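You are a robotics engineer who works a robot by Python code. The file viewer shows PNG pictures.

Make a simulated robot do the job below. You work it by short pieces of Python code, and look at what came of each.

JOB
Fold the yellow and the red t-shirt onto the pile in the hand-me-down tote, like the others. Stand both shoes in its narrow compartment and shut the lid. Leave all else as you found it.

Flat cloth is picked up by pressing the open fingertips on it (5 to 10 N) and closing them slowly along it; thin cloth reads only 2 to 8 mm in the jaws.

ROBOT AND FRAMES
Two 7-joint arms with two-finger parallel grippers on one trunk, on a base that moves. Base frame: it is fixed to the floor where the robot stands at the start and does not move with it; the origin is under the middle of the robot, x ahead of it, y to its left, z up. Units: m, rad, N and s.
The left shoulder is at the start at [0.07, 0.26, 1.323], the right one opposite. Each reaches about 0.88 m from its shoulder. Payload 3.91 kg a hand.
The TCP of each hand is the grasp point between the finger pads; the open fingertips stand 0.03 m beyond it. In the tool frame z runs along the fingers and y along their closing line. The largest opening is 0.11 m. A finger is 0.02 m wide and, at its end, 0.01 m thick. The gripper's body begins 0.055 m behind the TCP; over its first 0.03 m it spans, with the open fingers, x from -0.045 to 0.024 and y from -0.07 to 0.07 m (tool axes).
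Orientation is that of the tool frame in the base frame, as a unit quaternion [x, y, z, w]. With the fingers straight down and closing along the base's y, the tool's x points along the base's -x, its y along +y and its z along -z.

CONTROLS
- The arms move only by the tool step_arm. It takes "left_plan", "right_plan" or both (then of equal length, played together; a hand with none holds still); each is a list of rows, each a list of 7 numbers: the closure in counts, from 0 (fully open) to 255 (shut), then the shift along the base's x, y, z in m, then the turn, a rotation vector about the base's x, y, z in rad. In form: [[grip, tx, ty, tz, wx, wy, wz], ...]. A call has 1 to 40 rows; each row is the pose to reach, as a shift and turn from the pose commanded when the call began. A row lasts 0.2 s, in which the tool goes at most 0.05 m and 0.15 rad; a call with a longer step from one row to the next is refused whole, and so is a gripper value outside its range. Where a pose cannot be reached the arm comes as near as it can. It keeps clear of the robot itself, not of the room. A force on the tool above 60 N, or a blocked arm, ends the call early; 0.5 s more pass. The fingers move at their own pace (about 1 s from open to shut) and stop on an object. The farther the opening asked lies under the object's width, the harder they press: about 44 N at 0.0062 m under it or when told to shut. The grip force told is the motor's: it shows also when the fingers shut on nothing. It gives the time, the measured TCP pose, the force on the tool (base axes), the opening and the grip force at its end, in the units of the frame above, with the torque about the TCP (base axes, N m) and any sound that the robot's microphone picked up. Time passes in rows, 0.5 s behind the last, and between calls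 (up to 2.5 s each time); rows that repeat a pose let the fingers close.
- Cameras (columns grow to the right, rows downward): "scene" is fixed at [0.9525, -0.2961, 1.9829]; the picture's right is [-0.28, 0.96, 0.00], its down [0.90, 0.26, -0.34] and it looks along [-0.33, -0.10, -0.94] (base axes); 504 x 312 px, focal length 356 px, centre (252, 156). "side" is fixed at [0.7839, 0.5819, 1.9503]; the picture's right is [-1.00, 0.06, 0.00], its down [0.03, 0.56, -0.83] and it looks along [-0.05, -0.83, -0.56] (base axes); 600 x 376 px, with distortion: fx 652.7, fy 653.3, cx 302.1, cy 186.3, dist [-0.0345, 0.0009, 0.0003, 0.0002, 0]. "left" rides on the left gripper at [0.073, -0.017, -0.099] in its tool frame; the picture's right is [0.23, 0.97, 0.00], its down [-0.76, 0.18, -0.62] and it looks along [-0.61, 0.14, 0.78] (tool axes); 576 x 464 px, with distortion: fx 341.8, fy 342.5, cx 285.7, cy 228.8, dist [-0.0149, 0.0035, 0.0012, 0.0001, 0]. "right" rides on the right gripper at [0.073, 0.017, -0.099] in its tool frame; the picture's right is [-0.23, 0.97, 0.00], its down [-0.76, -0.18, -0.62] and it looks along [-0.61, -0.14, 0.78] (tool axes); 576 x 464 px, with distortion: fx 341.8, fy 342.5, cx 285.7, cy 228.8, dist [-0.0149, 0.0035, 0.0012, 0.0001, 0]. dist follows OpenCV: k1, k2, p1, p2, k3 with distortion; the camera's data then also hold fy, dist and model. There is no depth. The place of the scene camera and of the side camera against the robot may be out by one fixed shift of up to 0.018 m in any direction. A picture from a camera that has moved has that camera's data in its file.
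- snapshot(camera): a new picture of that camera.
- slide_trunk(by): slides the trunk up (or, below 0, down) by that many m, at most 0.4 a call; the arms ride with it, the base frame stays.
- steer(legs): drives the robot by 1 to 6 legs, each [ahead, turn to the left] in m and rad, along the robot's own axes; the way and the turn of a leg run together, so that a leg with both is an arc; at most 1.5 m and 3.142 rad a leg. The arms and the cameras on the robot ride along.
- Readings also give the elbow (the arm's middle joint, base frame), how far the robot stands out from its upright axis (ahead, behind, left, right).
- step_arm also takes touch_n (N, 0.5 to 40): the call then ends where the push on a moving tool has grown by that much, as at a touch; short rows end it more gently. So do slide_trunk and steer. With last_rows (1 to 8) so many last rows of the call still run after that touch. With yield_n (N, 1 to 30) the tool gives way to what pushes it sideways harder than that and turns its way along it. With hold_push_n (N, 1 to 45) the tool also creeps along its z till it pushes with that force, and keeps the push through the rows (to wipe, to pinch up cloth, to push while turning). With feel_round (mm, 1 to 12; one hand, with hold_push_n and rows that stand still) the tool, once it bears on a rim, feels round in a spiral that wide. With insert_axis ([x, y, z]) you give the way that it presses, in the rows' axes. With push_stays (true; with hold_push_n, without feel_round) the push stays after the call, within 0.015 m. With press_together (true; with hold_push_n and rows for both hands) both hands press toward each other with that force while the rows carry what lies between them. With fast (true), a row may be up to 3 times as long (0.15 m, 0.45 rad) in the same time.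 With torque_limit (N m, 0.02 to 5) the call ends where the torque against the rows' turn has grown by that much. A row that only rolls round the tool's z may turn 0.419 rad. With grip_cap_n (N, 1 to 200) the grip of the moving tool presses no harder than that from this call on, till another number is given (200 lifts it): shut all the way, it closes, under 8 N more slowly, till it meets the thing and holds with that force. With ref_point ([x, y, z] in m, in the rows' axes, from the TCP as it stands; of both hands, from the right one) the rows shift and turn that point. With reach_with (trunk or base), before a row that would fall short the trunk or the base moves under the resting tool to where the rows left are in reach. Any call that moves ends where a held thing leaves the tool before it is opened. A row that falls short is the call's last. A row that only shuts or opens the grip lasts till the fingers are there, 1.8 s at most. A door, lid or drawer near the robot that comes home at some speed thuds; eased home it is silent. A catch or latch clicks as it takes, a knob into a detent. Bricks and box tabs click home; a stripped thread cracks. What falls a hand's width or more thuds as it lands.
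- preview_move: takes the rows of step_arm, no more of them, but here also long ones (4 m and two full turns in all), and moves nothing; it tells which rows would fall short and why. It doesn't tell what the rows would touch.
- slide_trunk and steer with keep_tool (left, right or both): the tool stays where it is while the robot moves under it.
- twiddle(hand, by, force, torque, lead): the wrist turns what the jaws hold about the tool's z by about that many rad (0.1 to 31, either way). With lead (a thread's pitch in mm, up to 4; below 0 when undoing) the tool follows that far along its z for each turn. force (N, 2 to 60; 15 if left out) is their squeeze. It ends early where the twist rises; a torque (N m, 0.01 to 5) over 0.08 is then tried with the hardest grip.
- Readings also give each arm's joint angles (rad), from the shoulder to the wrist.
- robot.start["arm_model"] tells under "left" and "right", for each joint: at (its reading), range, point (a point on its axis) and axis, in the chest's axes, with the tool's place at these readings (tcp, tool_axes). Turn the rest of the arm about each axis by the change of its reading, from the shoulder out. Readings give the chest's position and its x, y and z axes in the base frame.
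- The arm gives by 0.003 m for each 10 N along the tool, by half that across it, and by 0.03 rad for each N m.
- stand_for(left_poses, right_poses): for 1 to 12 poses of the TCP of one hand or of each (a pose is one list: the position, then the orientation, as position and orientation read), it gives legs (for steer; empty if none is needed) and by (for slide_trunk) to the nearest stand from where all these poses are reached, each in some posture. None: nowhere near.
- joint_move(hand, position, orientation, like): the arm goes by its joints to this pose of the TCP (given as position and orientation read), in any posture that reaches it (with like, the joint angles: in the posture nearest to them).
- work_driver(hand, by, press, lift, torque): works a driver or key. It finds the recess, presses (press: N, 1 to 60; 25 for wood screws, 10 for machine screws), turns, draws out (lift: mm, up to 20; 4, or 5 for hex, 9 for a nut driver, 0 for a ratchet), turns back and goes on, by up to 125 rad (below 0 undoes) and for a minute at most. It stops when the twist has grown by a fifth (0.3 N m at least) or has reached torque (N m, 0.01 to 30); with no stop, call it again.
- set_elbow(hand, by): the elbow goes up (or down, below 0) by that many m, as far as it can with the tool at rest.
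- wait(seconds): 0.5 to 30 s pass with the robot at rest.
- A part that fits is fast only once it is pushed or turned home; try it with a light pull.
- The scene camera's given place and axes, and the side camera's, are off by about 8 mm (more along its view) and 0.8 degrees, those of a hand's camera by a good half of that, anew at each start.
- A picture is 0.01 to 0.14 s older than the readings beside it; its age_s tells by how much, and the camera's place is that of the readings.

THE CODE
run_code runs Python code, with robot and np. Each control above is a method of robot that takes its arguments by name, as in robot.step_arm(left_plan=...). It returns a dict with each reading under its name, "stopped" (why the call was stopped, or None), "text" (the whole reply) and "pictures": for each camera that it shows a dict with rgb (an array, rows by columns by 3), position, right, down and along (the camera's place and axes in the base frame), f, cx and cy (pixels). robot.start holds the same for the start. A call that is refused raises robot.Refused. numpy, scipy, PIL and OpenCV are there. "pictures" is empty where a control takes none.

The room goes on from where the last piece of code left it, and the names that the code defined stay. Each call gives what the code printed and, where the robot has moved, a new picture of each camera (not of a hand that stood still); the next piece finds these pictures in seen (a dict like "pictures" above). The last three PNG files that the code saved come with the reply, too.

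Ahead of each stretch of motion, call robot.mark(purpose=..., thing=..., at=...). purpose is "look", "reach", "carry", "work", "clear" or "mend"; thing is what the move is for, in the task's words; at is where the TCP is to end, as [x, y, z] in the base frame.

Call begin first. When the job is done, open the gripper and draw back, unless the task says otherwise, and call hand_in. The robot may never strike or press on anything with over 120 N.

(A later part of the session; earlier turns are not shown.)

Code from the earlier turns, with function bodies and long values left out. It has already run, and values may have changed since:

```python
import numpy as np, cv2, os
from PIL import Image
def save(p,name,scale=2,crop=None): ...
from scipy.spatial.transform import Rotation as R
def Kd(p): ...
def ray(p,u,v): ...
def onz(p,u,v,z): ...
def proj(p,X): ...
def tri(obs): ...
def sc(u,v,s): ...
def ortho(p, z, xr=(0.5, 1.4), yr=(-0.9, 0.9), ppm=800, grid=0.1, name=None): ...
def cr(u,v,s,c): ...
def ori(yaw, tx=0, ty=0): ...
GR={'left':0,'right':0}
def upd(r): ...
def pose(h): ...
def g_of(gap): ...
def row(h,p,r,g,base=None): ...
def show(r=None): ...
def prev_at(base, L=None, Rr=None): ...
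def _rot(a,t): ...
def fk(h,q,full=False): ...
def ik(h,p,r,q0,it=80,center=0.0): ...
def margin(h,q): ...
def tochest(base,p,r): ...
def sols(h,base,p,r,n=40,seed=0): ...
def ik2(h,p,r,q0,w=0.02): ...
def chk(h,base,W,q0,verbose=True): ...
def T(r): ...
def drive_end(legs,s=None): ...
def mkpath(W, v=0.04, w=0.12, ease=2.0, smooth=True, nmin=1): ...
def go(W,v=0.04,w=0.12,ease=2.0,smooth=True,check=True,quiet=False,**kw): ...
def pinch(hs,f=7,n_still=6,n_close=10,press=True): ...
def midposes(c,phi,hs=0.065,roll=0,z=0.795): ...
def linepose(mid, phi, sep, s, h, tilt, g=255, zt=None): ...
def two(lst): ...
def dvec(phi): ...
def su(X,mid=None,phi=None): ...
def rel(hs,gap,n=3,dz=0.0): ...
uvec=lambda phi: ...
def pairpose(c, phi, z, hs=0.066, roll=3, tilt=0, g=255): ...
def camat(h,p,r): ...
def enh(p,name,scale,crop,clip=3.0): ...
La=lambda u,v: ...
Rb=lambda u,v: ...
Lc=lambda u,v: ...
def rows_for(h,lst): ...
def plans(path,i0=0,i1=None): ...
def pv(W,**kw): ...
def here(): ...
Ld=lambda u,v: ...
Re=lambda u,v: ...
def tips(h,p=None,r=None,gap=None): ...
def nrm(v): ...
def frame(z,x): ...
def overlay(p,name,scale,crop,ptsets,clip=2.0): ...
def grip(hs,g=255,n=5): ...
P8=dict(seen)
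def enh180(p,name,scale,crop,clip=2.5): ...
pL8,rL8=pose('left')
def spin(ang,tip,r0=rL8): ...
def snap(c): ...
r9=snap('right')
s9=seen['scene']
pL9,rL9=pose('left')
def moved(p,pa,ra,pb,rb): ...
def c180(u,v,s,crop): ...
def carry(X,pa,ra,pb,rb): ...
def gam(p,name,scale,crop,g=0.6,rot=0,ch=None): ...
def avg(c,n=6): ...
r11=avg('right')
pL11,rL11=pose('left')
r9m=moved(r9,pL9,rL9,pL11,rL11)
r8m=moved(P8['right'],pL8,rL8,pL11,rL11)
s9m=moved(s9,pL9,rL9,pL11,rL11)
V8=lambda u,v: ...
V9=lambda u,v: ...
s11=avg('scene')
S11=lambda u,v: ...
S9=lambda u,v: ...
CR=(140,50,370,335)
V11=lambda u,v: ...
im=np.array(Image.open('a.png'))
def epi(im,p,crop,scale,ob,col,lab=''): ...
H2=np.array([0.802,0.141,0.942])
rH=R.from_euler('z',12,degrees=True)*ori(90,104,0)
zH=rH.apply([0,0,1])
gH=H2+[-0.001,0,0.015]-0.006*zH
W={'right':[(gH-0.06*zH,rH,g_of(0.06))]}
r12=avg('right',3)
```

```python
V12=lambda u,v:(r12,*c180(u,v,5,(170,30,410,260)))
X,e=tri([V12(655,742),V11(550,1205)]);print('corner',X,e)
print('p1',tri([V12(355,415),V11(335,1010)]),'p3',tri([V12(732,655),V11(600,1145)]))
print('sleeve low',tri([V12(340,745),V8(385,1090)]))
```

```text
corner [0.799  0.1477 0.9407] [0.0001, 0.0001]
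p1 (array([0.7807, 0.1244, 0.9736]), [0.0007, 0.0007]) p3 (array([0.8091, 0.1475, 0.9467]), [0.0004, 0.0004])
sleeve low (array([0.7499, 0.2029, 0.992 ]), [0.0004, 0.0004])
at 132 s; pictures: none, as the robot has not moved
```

```python
gH=X+[-0.001,0,0.015]-0.007*zH
robot.mark(purpose='reach',thing='red t-shirt',at=list(gH))
r=go({'right':[(gH,rH,g_of(0.055))]},v=0.018,quiet=True)
r=grip(['right'],n=4);show(r)
```

```text
left [0.8034 0.1912 1.4106] z [-0.13 -0.35 -0.93] x [ 0.94 -0.34 -0.  ] F [-0.2, 0.2, -0.6] gap 0.0016 gf 44.1 q [2.466, 0.117, -2.543, 1.25, -0.731, 1.447, -1.035] elb [0.538, 0.226, 1.639]
right [0.7996 0.1412 0.9544] z [-0.2   0.95  0.25] x [-0.06  0.24 -0.97] F [0.3, 0.6, 0.3] gap 0.0031 gf 7.6 q [0.667, 0.113, -1.473, 0.915, 0.332, 0.801, 0.895] elb [0.751, -0.291, 1.063]
base [0.3612, -0.1685, 0.426] chest [0.3594, -0.1694, 1.3596] t 140.4
at 140 s; pictures: scene, right, side
```

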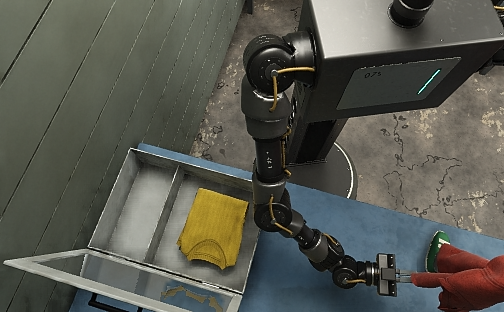

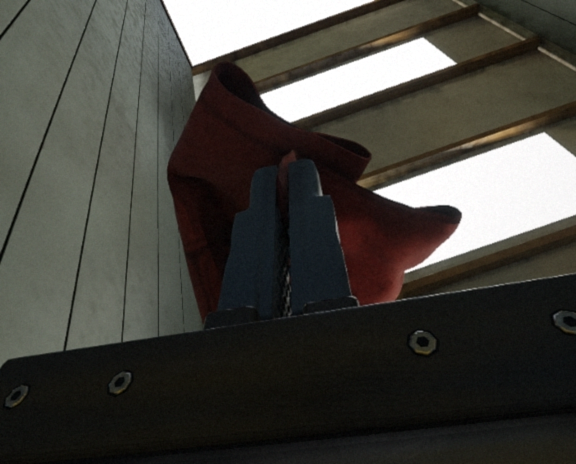

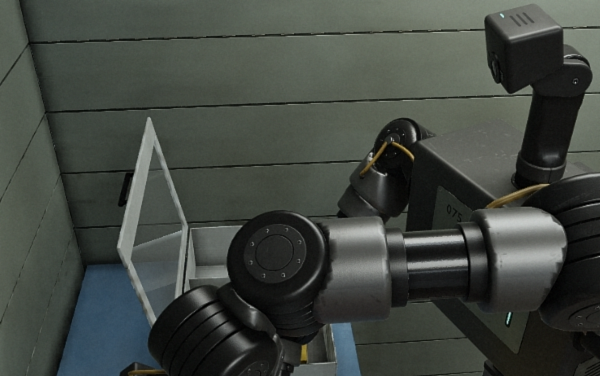

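```python
Z=lambda a:R.from_euler('z',a,degrees=True)
W={'right':[((0.83,-0.01,1.10),Z(12)*ori(90,55,0),255),((0.85,0.0,1.31),Z(18)*ori(90,15,-10),255),((0.85,0.03,1.40),Z(24)*ori(90,0,-15),255)],
   'left':[((0.78,0.27,1.33),ori(-155,-15,0),255),((0.76,0.28,1.18),Z(10)*ori(-110,-25,0),255),((0.77,0.18,1.06),Z(24)*ori(-90,-55,0),255)]}
path=mkpath(W,v=0.035,w=0.11,ease=3)
d=[np.linalg.norm(a[0]+0.03*a[1].apply([0,0,1])-b[0]-0.03*b[1].apply([0,0,1])) for a,b in zip(path['left'],path['right'])];print(np.round(d,2))
print(pv(W,v=0.035,w=0.11,ease=3))
```

```text
[0.42 0.41 0.39 0.38 0.37 0.37 0.36 0.35 0.34 0.32 0.31 0.29 0.28 0.27
 0.27 0.27 0.28 0.3  0.31 0.32 0.32 0.33 0.34 0.34 0.35 0.36 0.36]
27 rows: every row is in reach
at 140 s; pictures: scene, side
```

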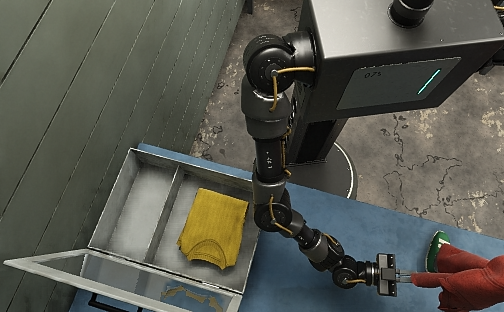

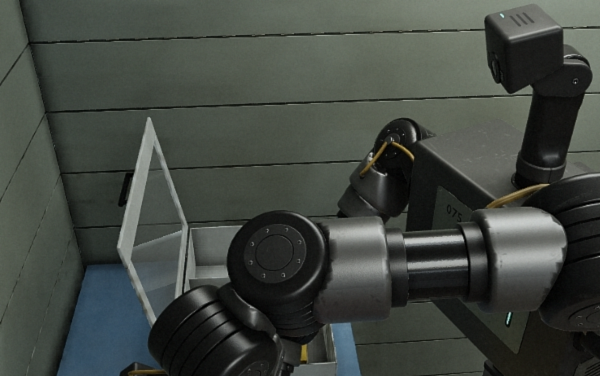

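```python
robot.mark(purpose='work',thing='red t-shirt',at=[0.85,0.03,1.40])
r=go(W,v=0.035,w=0.11,ease=3)
```

```text
left [0.7697 0.1801 1.0604] z [ 0.34 -0.75 -0.57] x [-0.23  0.52 -0.82] F [-1.0, 0.4, -0.3] gap 0.0016 gf 43.8 q [1.358, 0.824, -1.733, 1.744, -0.51, 0.398, 0.983] elb [0.457, 0.443, 1.296]
right [0.8493 0.0308 1.3999] z [ 0.24  0.1  -0.97] x [ 0.41 -0.91  0.01] F [0.0, -0.1, -0.9] gap 0.0031 gf 8.0 q [2.464, -0.019, -1.974, 1.466, -1.236, 0.67, 1.471] elb [0.74, -0.243, 1.646]
base [0.3612, -0.1685, 0.426] chest [0.3591, -0.1691, 1.3595] t 146.5
at 147 s; pictures: scene, right, left, side
```

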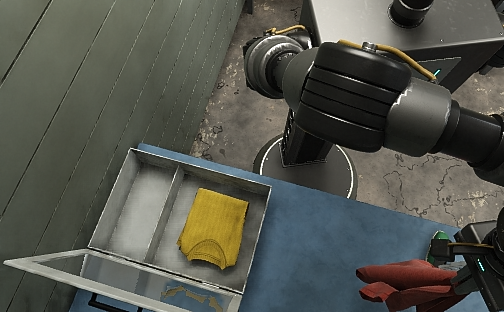

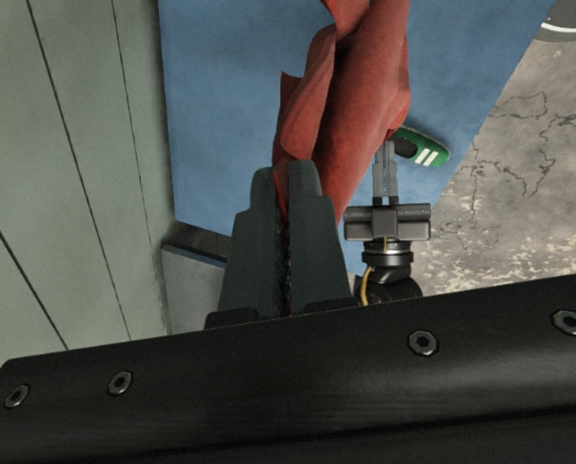

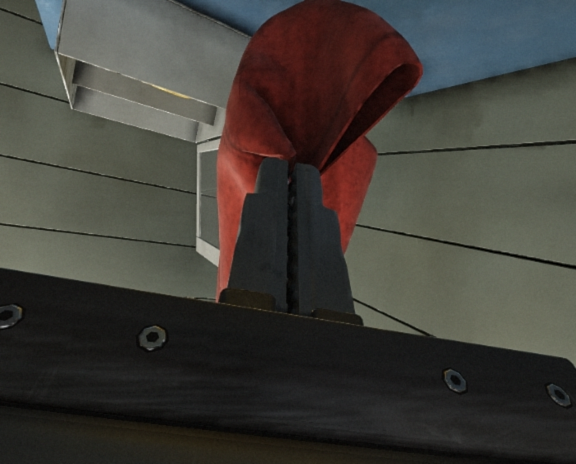

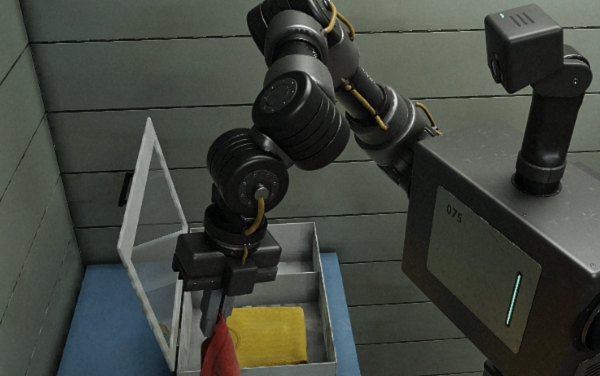

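```python
robot.mark(purpose='clear',thing='red t-shirt',at=[0.70,0.32,1.10])
rl=Z(26)*ori(-90,-64,0)
W={'left':[(pose('left')[0]+[0,0,-0.005],pose('left')[1],g_of(0.05)),((0.70,0.32,1.10),rl,g_of(0.09))]}
r=go(W,v=[0.002,0.03],ease=1.5)
```

```text
left [0.6997 0.3199 1.1002] z [ 0.39 -0.81 -0.44] x [-0.19  0.4  -0.9 ] F [-0.9, 0.5, -0.4] gap 0.0909 gf 0.1 q [1.388, 1.114, -1.735, 1.613, -0.534, 0.824, 0.81] elb [0.354, 0.472, 1.32]
right [0.8493 0.0307 1.4   ] z [ 0.24  0.1  -0.97] x [ 0.41 -0.91  0.01] F [-0.1, 0.0, -0.8] gap 0.0031 gf 8.2 q [2.463, -0.019, -1.972, 1.468, -1.234, 0.667, 1.475] elb [0.74, -0.243, 1.647]
base [0.3612, -0.1685, 0.426] chest [0.3591, -0.1692, 1.3604] t 151.4
at 152 s; pictures: scene, left, side
```

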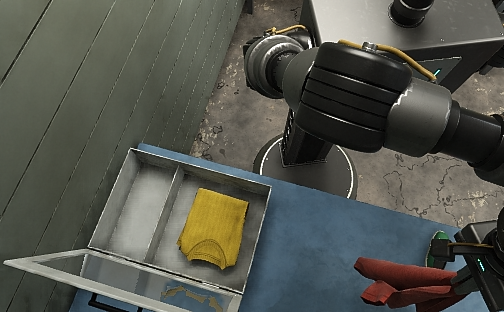

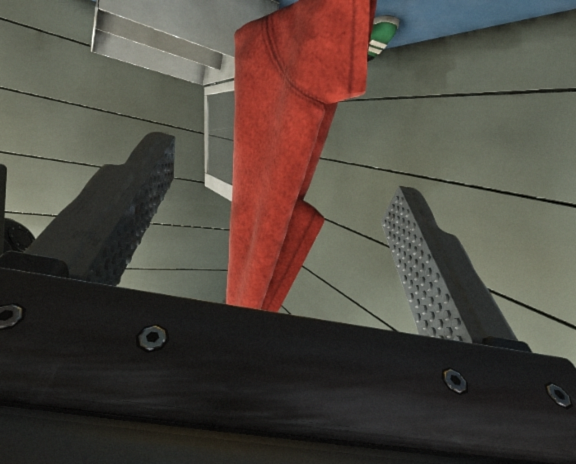

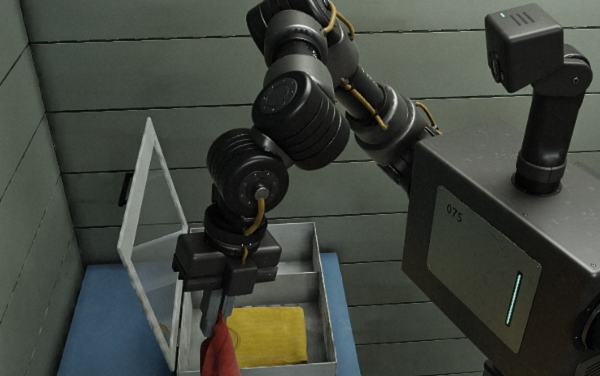

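```python
l13=avg('left',4);r13=avg('right',4);s13=avg('scene',4);pR13,rR13=pose('right')
CL=(190,0,400,320)
gam(l13,'a.png',4.2,CL,rot=180,g=0.8)
gam(r13,'b.png',4.5,(230,0,430,250),g=0.7)
gam(s13,'c.png',8,(344,232,504,312),g=0.8)
```

```text
at 157 s; pictures: a.png, b.png, c.png
```

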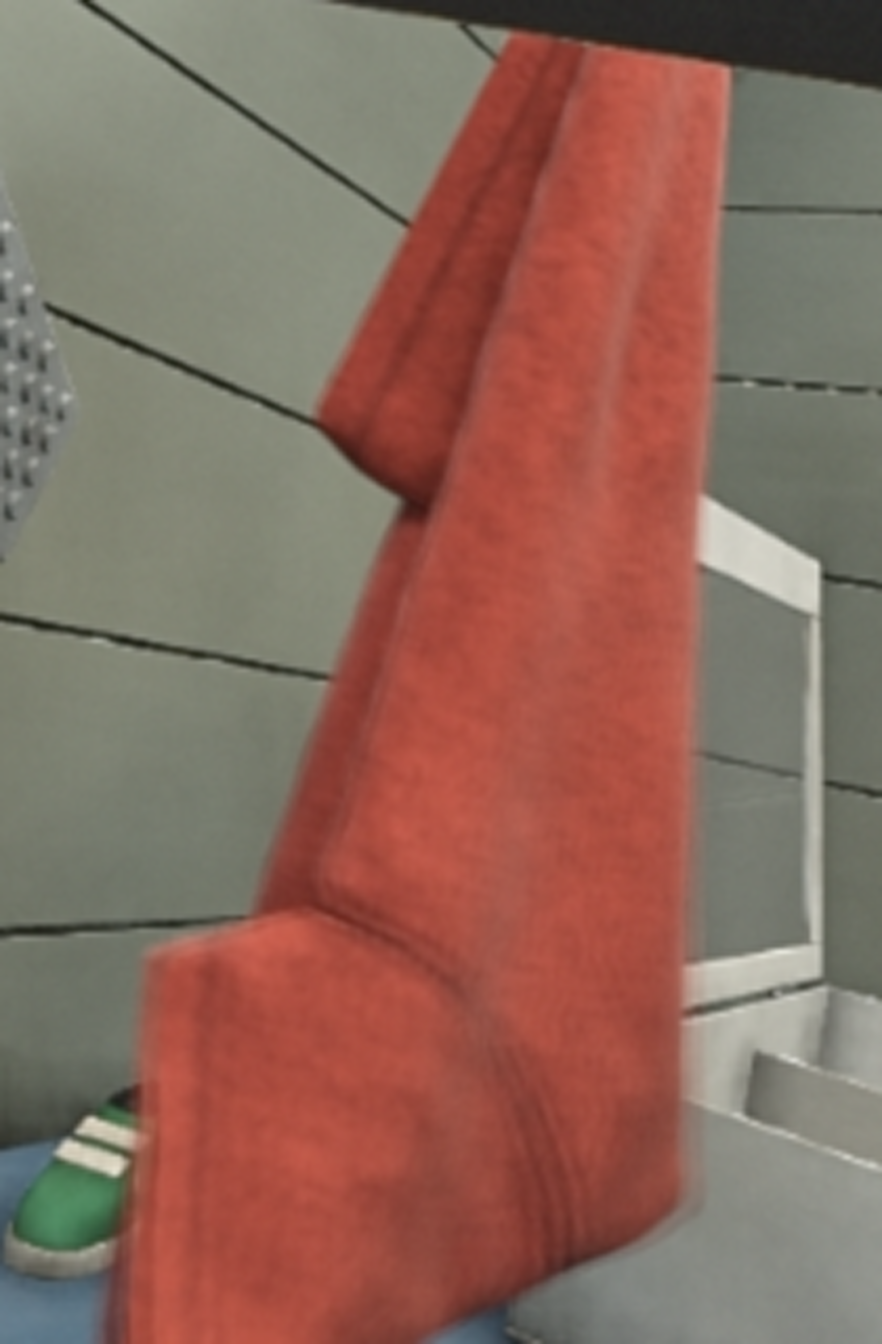

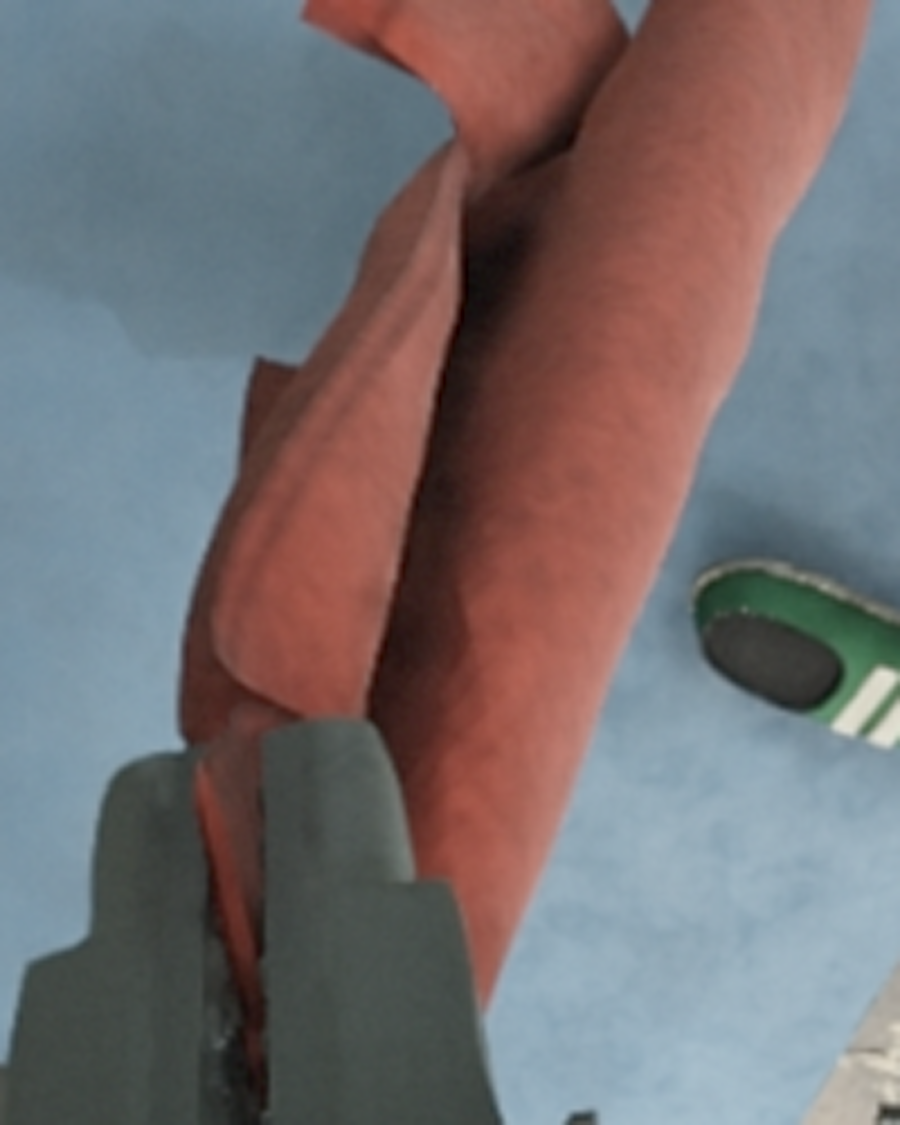

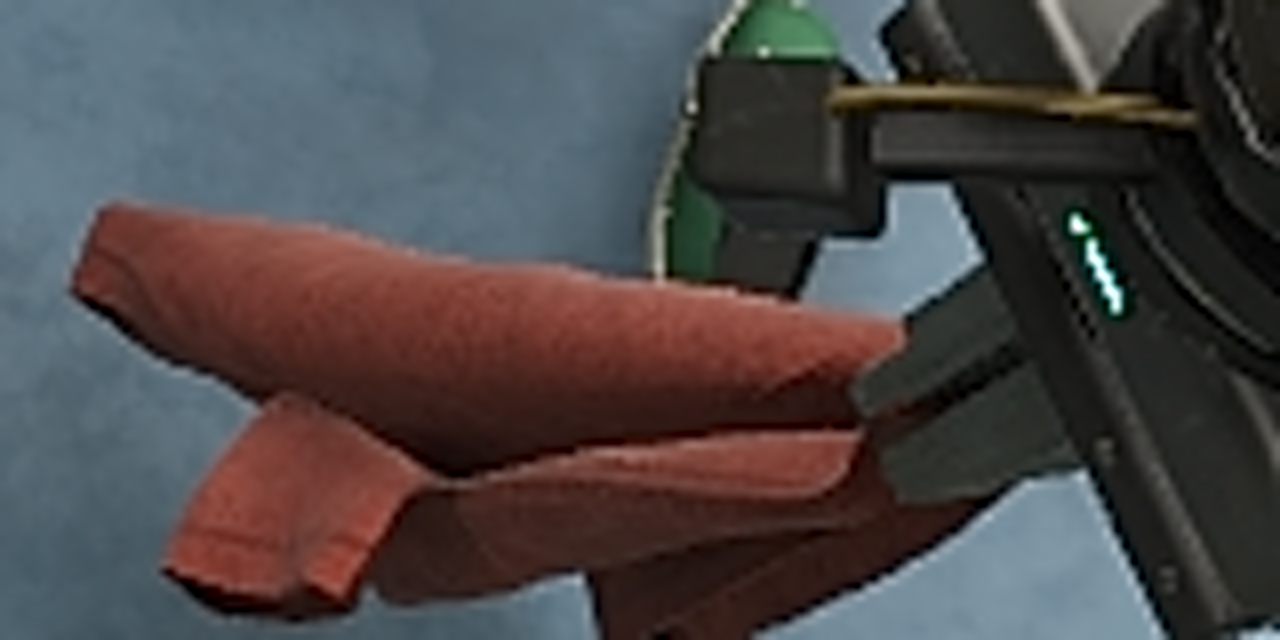

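```python
L13=lambda u,v:(l13,*c180(u,v,4.2,CL));R13=lambda u,v:(r13,*cr(u,v,4.5,(230,0)));S13=lambda u,v:(s13,*cr(u,v,8,(344,232)))
print(tri([L13(318,420),R13(460,140)]))
print(tri([L13(318,420),S13(440,480)]),tri([L13(318,420),S13(375,590)]),tri([R13(460,140),S13(440,480)]))
print('sleeve low',tri([L13(148,952),R13(258,357)]))
print('tip',pR13+0.03*rR13.apply([0,0,1]))
gam(r13,'b.png',4.5,(230,0,430,250),g=0.7);im=np.array(Image.open('b.png'))
def epi(im,p,crop,scale,ob,col,ctr,span=0.12):
    o,d=ray(*ob);t0=(np.array(ctr)-o)@d
    X=o+np.linspace(t0-span,t0+span,13)[:,None]*d
    uv=((proj(p,X)-np.array(crop[:2])+.5)*scale).astype(np.int32)
    cv2.polylines(im,[uv],False,col,1)
    for a in uv: cv2.circle(im,tuple(int(x) for x in a),2,col,-1)
    return X
print(epi(im,r13,(230,0),4.5,L13(318,420),(0,255,0),(0.87,0.03,1.1)).round(3)[::3]);Image.fromarray(im).save('b.png')
im=np.array(Image.open('c.png'));epi(im,s13,(344,232),8,L13(318,420),(0,255,0),(0.87,0.03,1.1));Image.fromarray(im).save('c.png')
```

```text
(array([0.9007, 0.052 , 1.1383]), [0.0342, 0.0342])
(array([0.9021, 0.0463, 1.14  ]), [0.0366, 0.0366]) (array([0.9299, 0.0256, 1.146 ]), [0.0287, 0.0287]) (array([0.8754, 0.0303, 1.1183]), [0.0027, 0.0027])
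sleeve low (array([0.9215, 0.1232, 0.9952]), [0.0175, 0.0175])
tip [0.85643875 0.03373133 1.37101985]
[[ 0.843  0.172  1.127]
 [ 0.882  0.126  1.136]
 [ 0.92   0.081  1.145]
 [ 0.958  0.036  1.153]
 [ 0.997 -0.01   1.162]]
at 157 s; pictures: b.png, c.png
```

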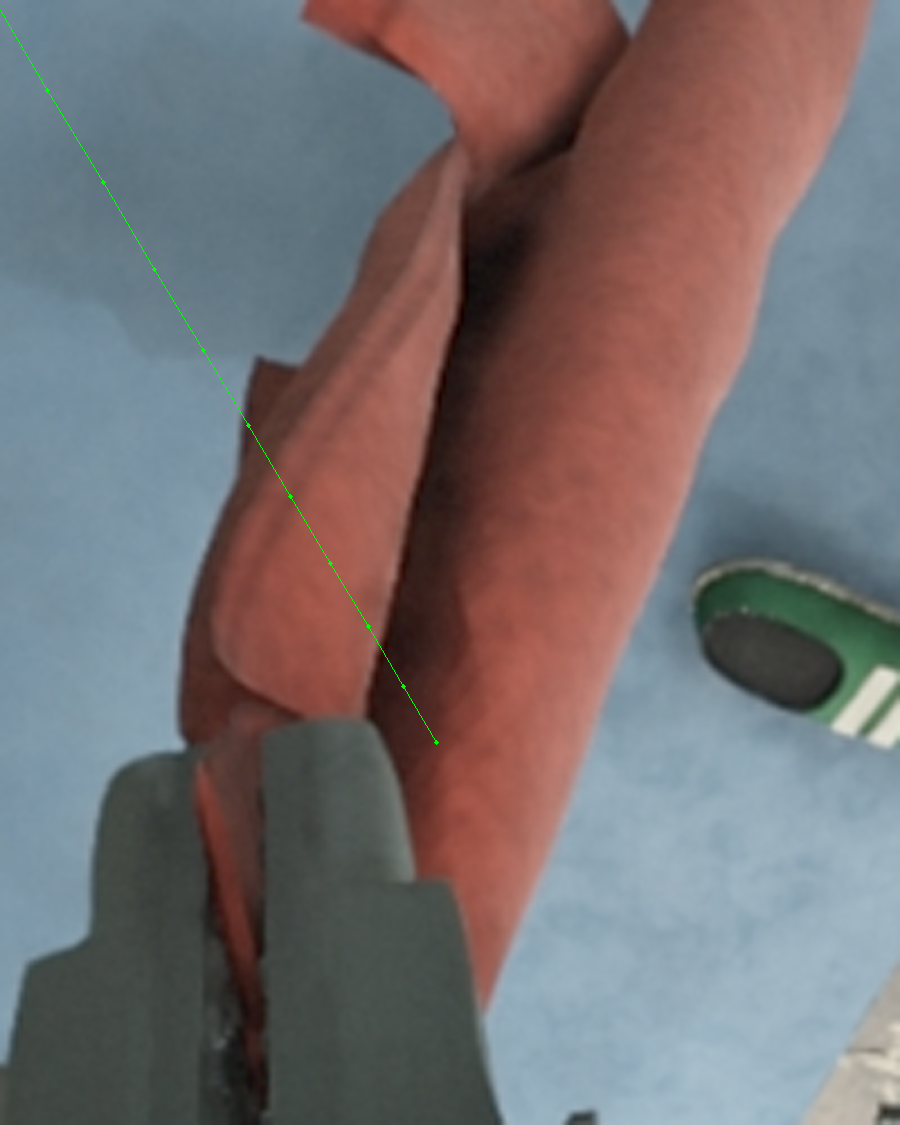

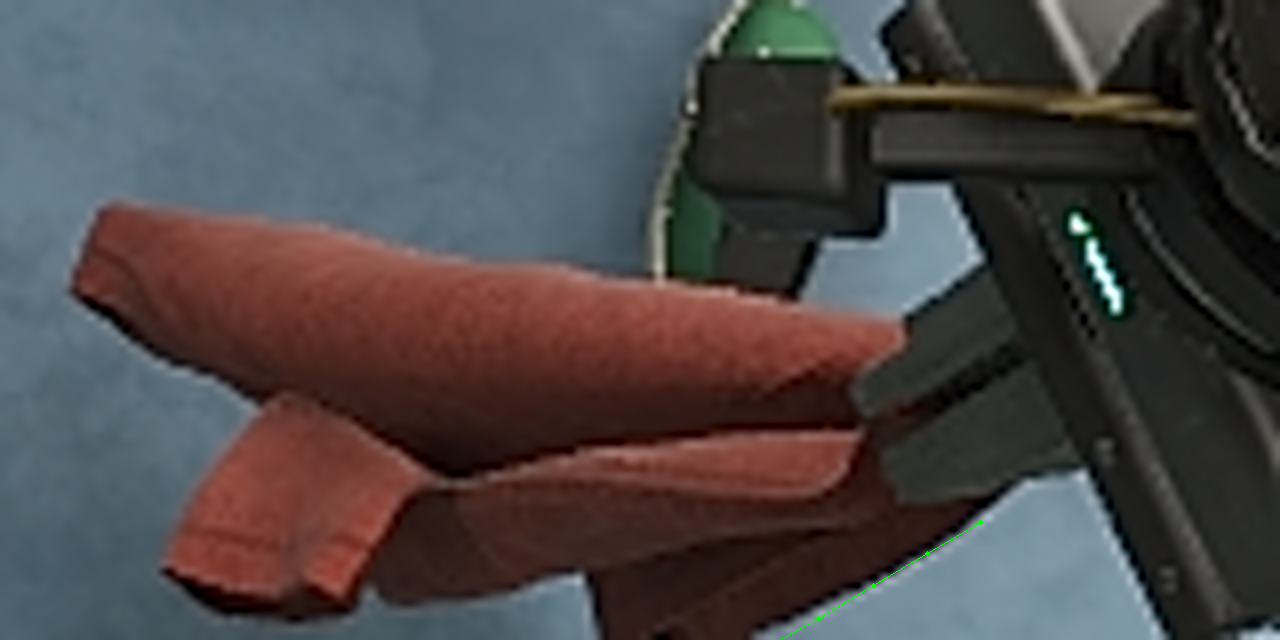

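```python
H1,e=tri([L13(318,420),R13(258,357)]);print(H1,e)
tipR=pR13+0.03*rR13.apply([0,0,1])
wr=spin(78,(0.82,0.0,tipR[2]),r0=rR13)
H1n=carry(H1,pR13,rR13,wr[0],wr[1]);print(H1n)
rl=Z(14)*ori(-90,-74,0);zl=rl.apply([0,0,1])
W={'right':[wr],'left':[(H1n-0.15*zl,rl,g_of(0.07))]}
print(pv(W,v=0.025,w=0.08,ease=3))
```

```text
[0.9114 0.084  1.1415] [0.0049, 0.0049]
[0.78225691 0.06421166 1.1415    ]
21 rows: every row is in reach
at 157 s; pictures: scene, side
```

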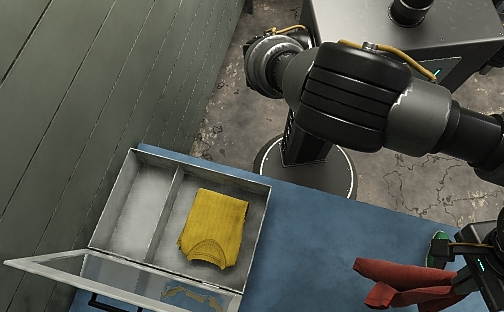

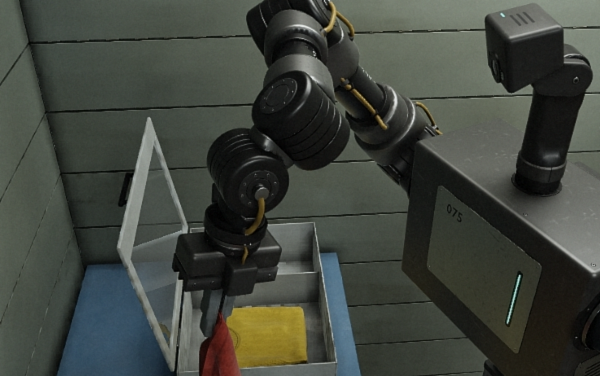

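```python
wr=spin(62,(0.82,0.0,tipR[2]),r0=rR13)
H1n=carry(H1,pR13,rR13,wr[0],wr[1]);print(H1n)
W={'right':[wr],'left':[(H1n-0.14*zl,rl,g_of(0.07))]}
robot.mark(purpose='reach',thing='red t-shirt',at=list(H1n))
r=go(W,v=0.025,w=0.07,ease=3)
```

```text
[0.80141815 0.07212761 1.1415    ]
left [0.7693 0.2029 1.1795] z [ 0.24 -0.93 -0.27] x [-0.07  0.26 -0.96] F [-1.0, 0.7, -0.8] gap 0.0686 gf 0.0 q [1.407, 0.885, -1.604, 1.641, -0.456, 0.883, 1.012] elb [0.44, 0.452, 1.314]
right [ 0.8195 -0.0078  1.4   ] z [ 0.02  0.25 -0.97] x [ 1.   -0.07 -0.  ] F [0.2, 0.0, -0.6] gap 0.0031 gf 7.7 q [2.487, 0.222, -1.955, 1.714, -0.969, 0.74, 0.6] elb [0.769, -0.33, 1.649]
base [0.3612, -0.1685, 0.426] chest [0.3592, -0.1694, 1.3584] t 161.9
at 162 s; pictures: scene, right, left, side
```

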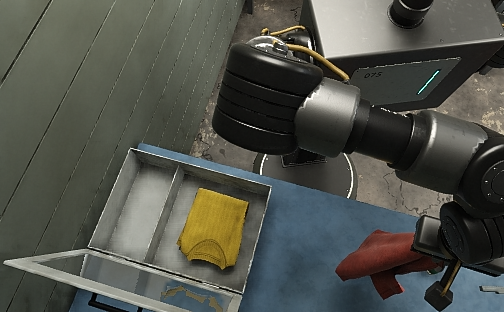

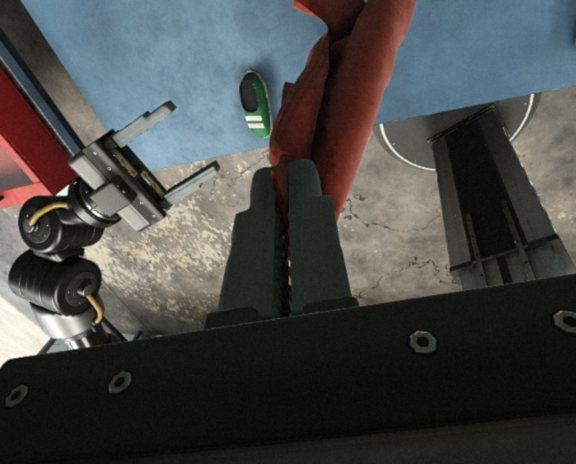

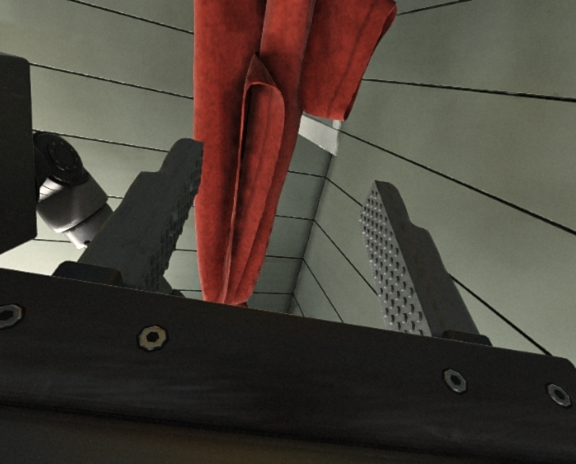

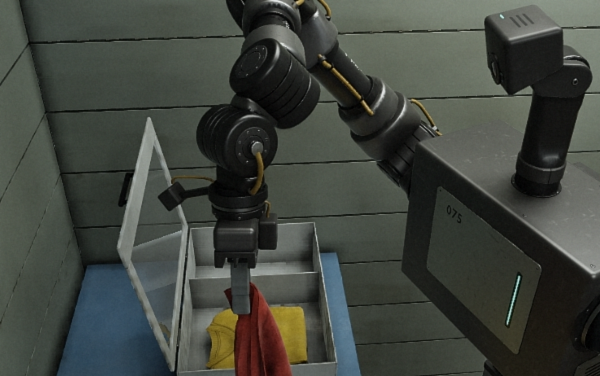

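```python
l14=avg('left',3);r14=avg('right',3);s14=avg('scene',3);pR14,rR14=pose('right')
CL=(180,0,410,310)
gam(l14,'a.png',4.4,CL,rot=180,g=0.8)
gam(r14,'b.png',5,(230,0,430,200),g=0.7)
gam(s14,'c.png',9,(324,212,464,312),g=0.8)
```

```text
at 164 s; pictures: a.png, b.png, c.png
```

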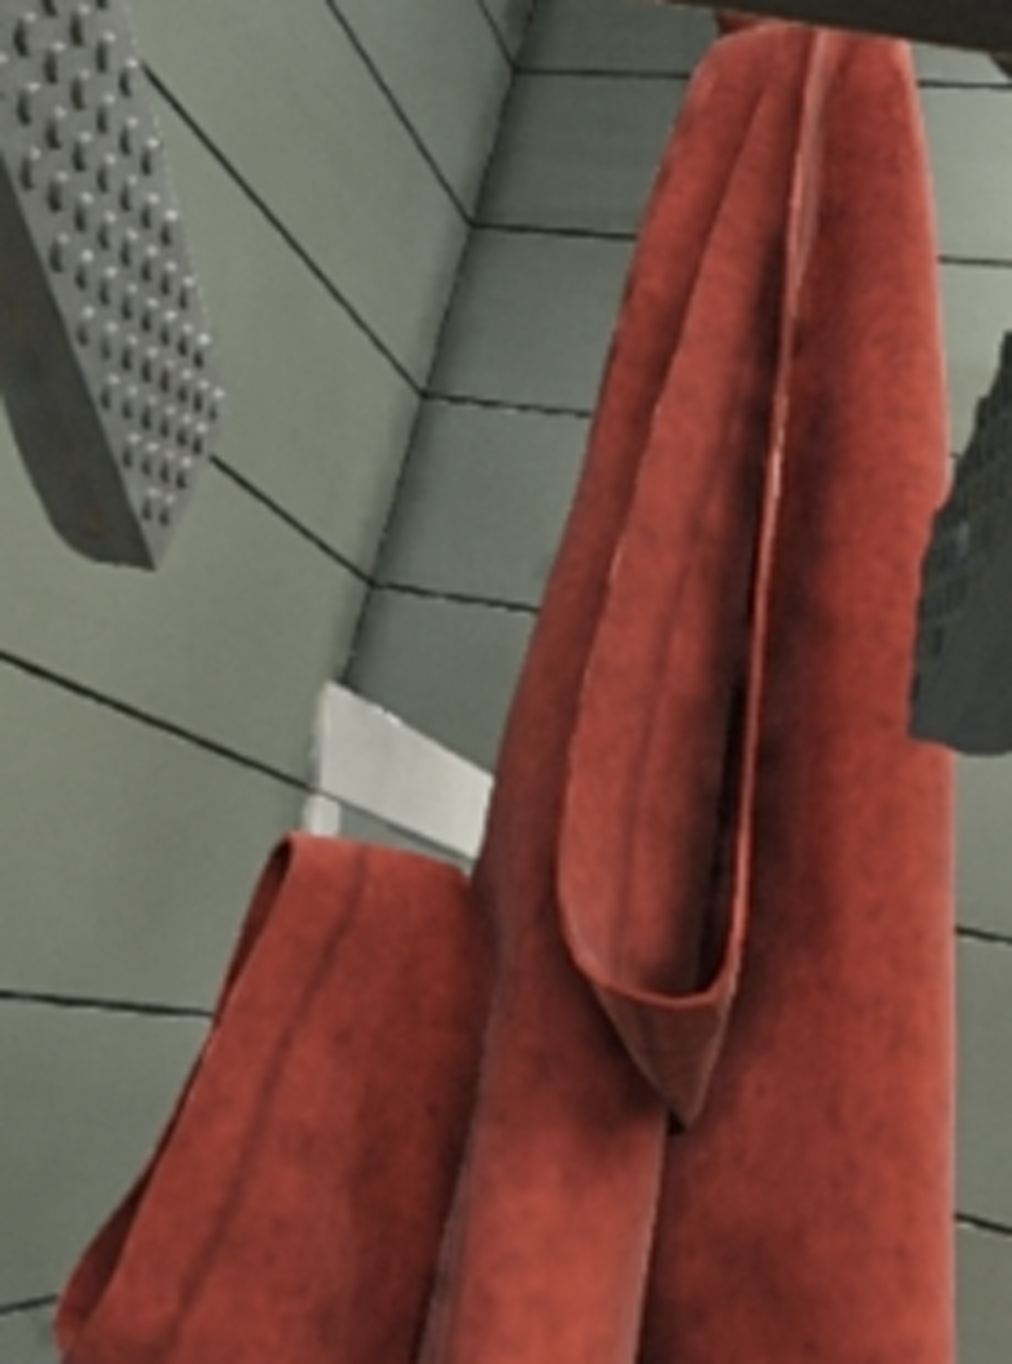

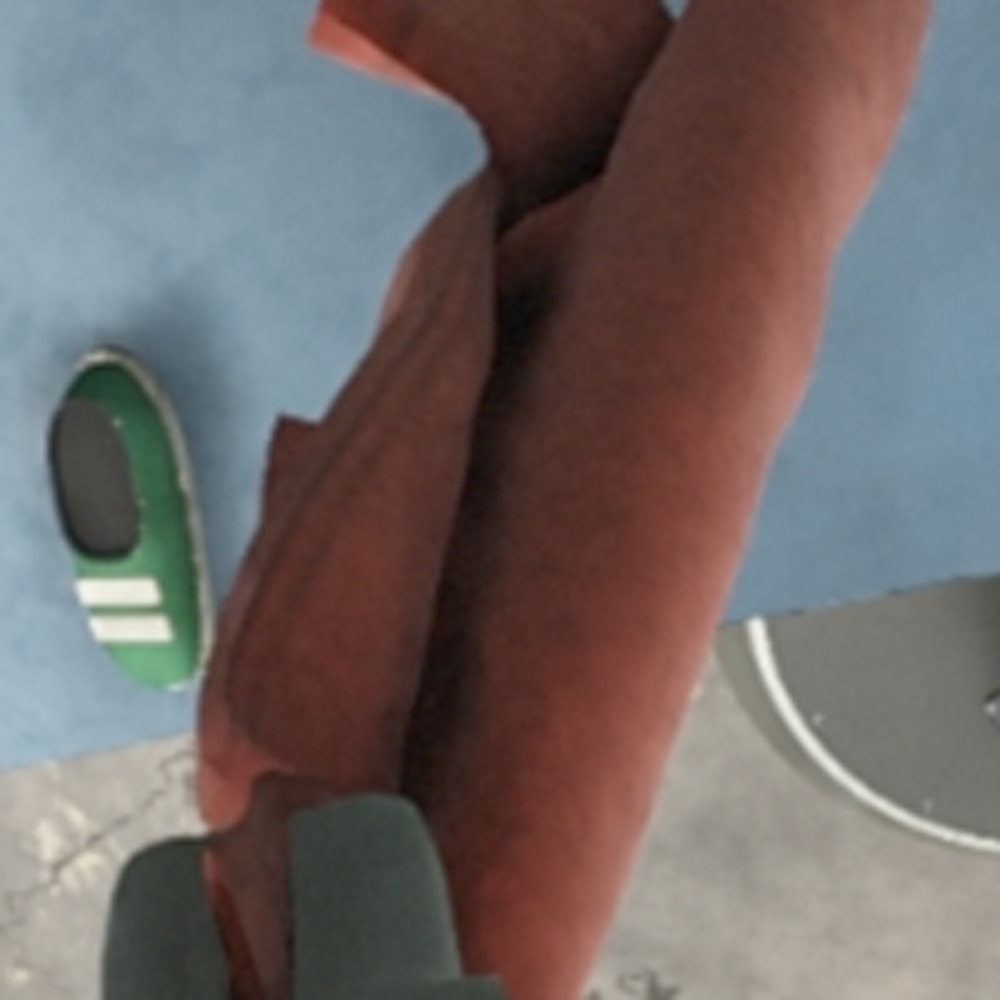

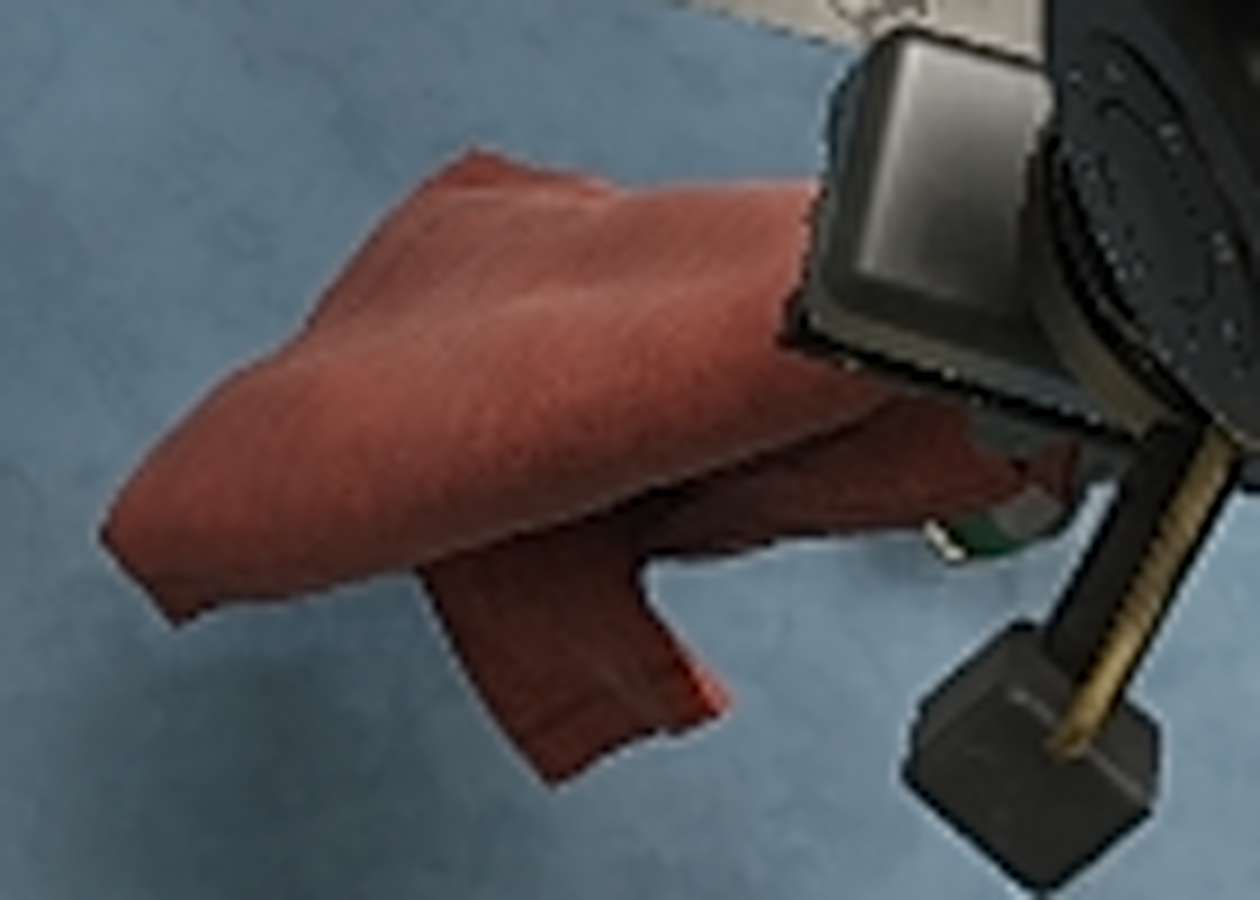

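```python
l13m=moved(l13,pR13,rR13,pR14,rR14)
L14=lambda u,v:(l14,*c180(u,v,4.4,(180,0,410,310)));R14=lambda u,v:(r14,*cr(u,v,5,(230,0)));L13m=lambda u,v:(l13m,*c180(u,v,4.2,(190,0,400,320)))
print(tri([L14(680,1003),R14(278,415)]),tri([L14(680,1003),L13m(318,420)]),tri([L14(715,995),R14(278,415)]),tri([L14(600,985),R14(278,415)]))
print('seam',tri([L14(682,1130),L13m(420,505)]))
```

```text
(array([0.7894, 0.0705, 1.1344]), [0.0083, 0.0083]) (array([0.7804, 0.0715, 1.1381]), [0.0023, 0.0023]) (array([0.7871, 0.0697, 1.1362]), [0.011, 0.011]) (array([0.7958, 0.0711, 1.1353]), [0.0022, 0.0022])
seam (array([0.7843, 0.0374, 1.1196]), [0.0027, 0.0027])
at 164 s; pictures: none, as the robot has not moved
```

```python
rl2=Z(3)*ori(-90,-72,0);zl2=rl2.apply([0,0,1])
H1=np.array([0.786,0.070,1.136])
gL=H1+[0,-0.001,0.010]-0.009*zl2
robot.mark(purpose='reach',thing='red t-shirt',at=list(gL))
r=go({'left':[(gL-0.05*zl2,rl2,g_of(0.048)),(gL,rl2,g_of(0.048))]},v=[0.025,0.015],quiet=True)
l15=r['pictures']['left'];gam(l15,'a.png',4.4,(180,40,410,310),rot=180,g=0.8);show(r)
```

```text
Traceback (most recent call last):
  File "code74", line 7, in <module>
    l15=r['pictures']['left'];gam(l15,'a.png',4.4,(180,40,410,310),rot=180,g=0.8);show(r)
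        ~~~~~~~~~~~~~^^^^^^^^
KeyError: 'left'
at 166 s; pictures: scene, left, side
```

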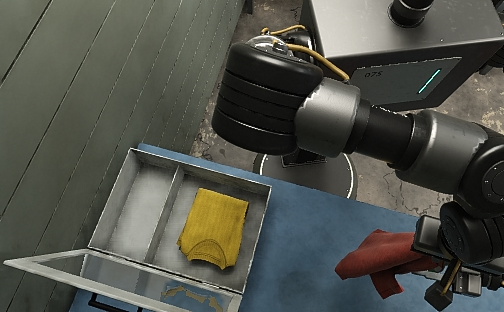

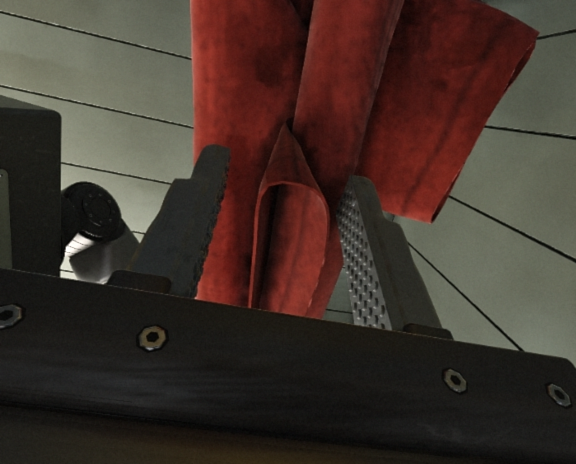

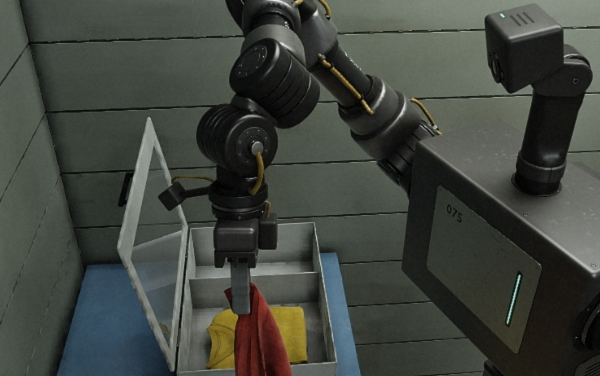

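```python
l15=seen['left']
X,e=tri([(l15,283,183),L14(680,1003)]);p,q=pose('left');loc=q.inv().apply(X-p);print(X,e,'in tool',loc.round(4))
if loc[2]<0.016 and loc[0]<0.016:
    r=upd(robot.step_arm(left_plan=[[200,0,0,0,0,0,0],[255,0,0,0,0,0,0]]));GR['left']=255;show(r)
```

```text
[0.7826 0.0698 1.1363] [0.0015, 0.0015] in tool [ 0.01   -0.0038  0.0105]
left [0.7851 0.0772 1.1493] z [ 0.05 -0.95 -0.31] x [-0.02  0.31 -0.95] F [-1.2, 0.7, -0.7] gap 0.0023 gf 44.4 q [1.395, 0.623, -1.658, 1.653, -0.464, 0.775, 0.986] elb [0.526, 0.406, 1.3]
right [ 0.8196 -0.0078  1.3999] z [ 0.02  0.25 -0.97] x [ 1.   -0.07 -0.  ] F [-0.1, -0.1, -0.7] gap 0.0031 gf 7.3 q [2.485, 0.222, -1.955, 1.717, -0.969, 0.735, 0.602] elb [0.77, -0.3299, 1.65]
base [0.3612, -0.1685, 0.426] chest [0.3593, -0.1694, 1.3599] t 168.1
at 169 s; pictures: scene, left, side
```

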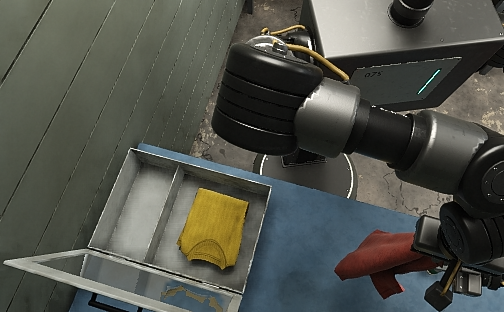

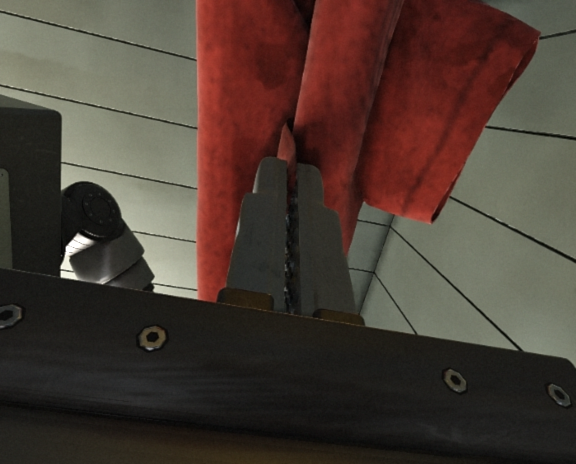

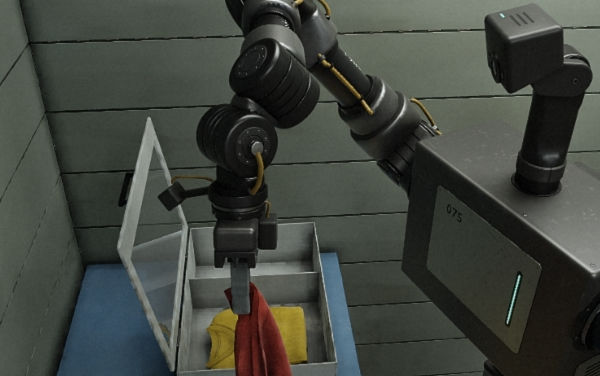

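```python
a,b=linepose((0.78,0.04),80,0.245,0,0.49,0)
W={'left':[((0.785,0.13,1.22),ori(-92,-35,0),255),a],'right':[((0.80,-0.05,1.35),ori(125,7,0),255),b]}
path=mkpath(W,v=0.025,w=0.1,ease=3)
d=[np.linalg.norm(x[0]+0.02*x[1].apply([0,0,1])-y[0]-0.02*y[1].apply([0,0,1])) for x,y in zip(path['left'],path['right'])];print(np.round(d,3))
robot.mark(purpose='work',thing='red t-shirt',at=list(a[0]))
if max(d)<0.252: r=go(W,v=0.025,w=0.1,ease=3)
```

```text
[0.246 0.242 0.237 0.231 0.225 0.221 0.217 0.213 0.211 0.21  0.209 0.21
 0.212 0.214 0.219 0.224 0.231 0.238 0.243 0.245]
left [0.8019 0.1604 1.2815] z [-0. -0. -1.] x [ 0.18  0.98 -0.  ] F [0.0, -0.3, -0.2] gap 0.0023 gf 44.0 q [2.232, 0.19, -2.058, 1.588, -1.216, 0.646, 0.749] elb [0.576, 0.263, 1.58]
right [ 0.7586 -0.081   1.2818] z [-0.  0. -1.] x [-0.17 -0.99 -0.  ] F [-0.2, -0.2, -0.6] gap 0.0031 gf 7.7 q [2.286, 0.248, -1.803, 2.11, -1.152, 0.567, 2.496] elb [0.818, -0.317, 1.6]
base [0.3612, -0.1685, 0.426] chest [0.3596, -0.1696, 1.3599] t 173.2
at 174 s; pictures: scene, right, left, side
```

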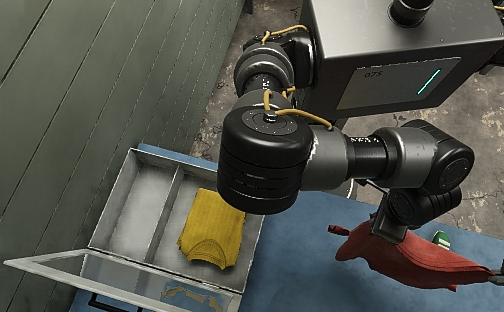

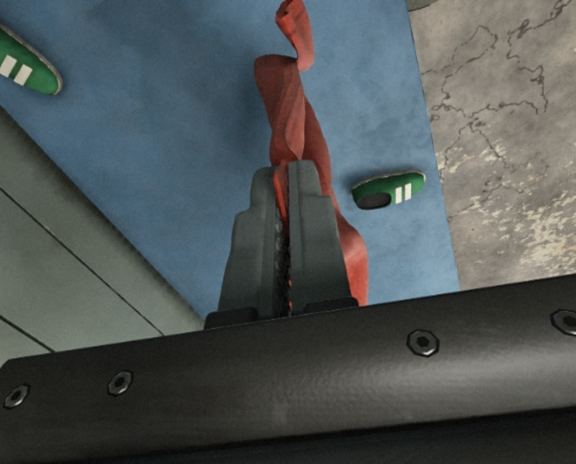

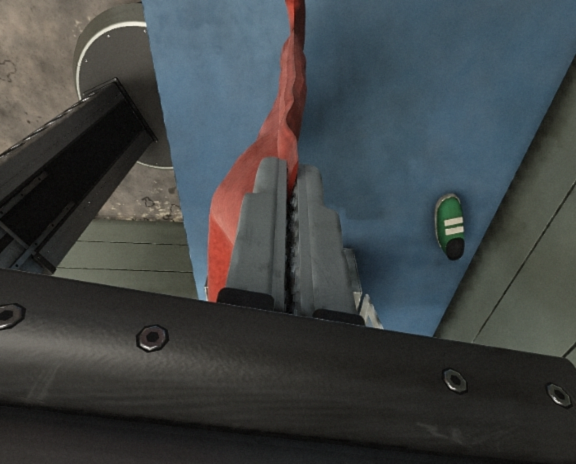

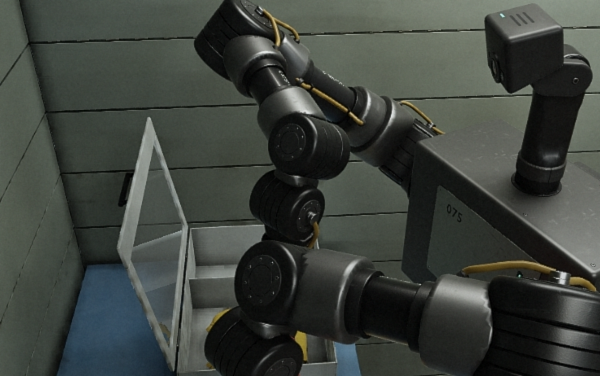

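```python
P16=dict(seen)
s16=avg('scene',4)
gam(s16,'a.png',8,(314,200,504,312),g=0.7)
gam(seen['left'],'b.png',4,(180,0,380,320),g=0.8)
```

```text
at 176 s; pictures: a.png, b.png
```

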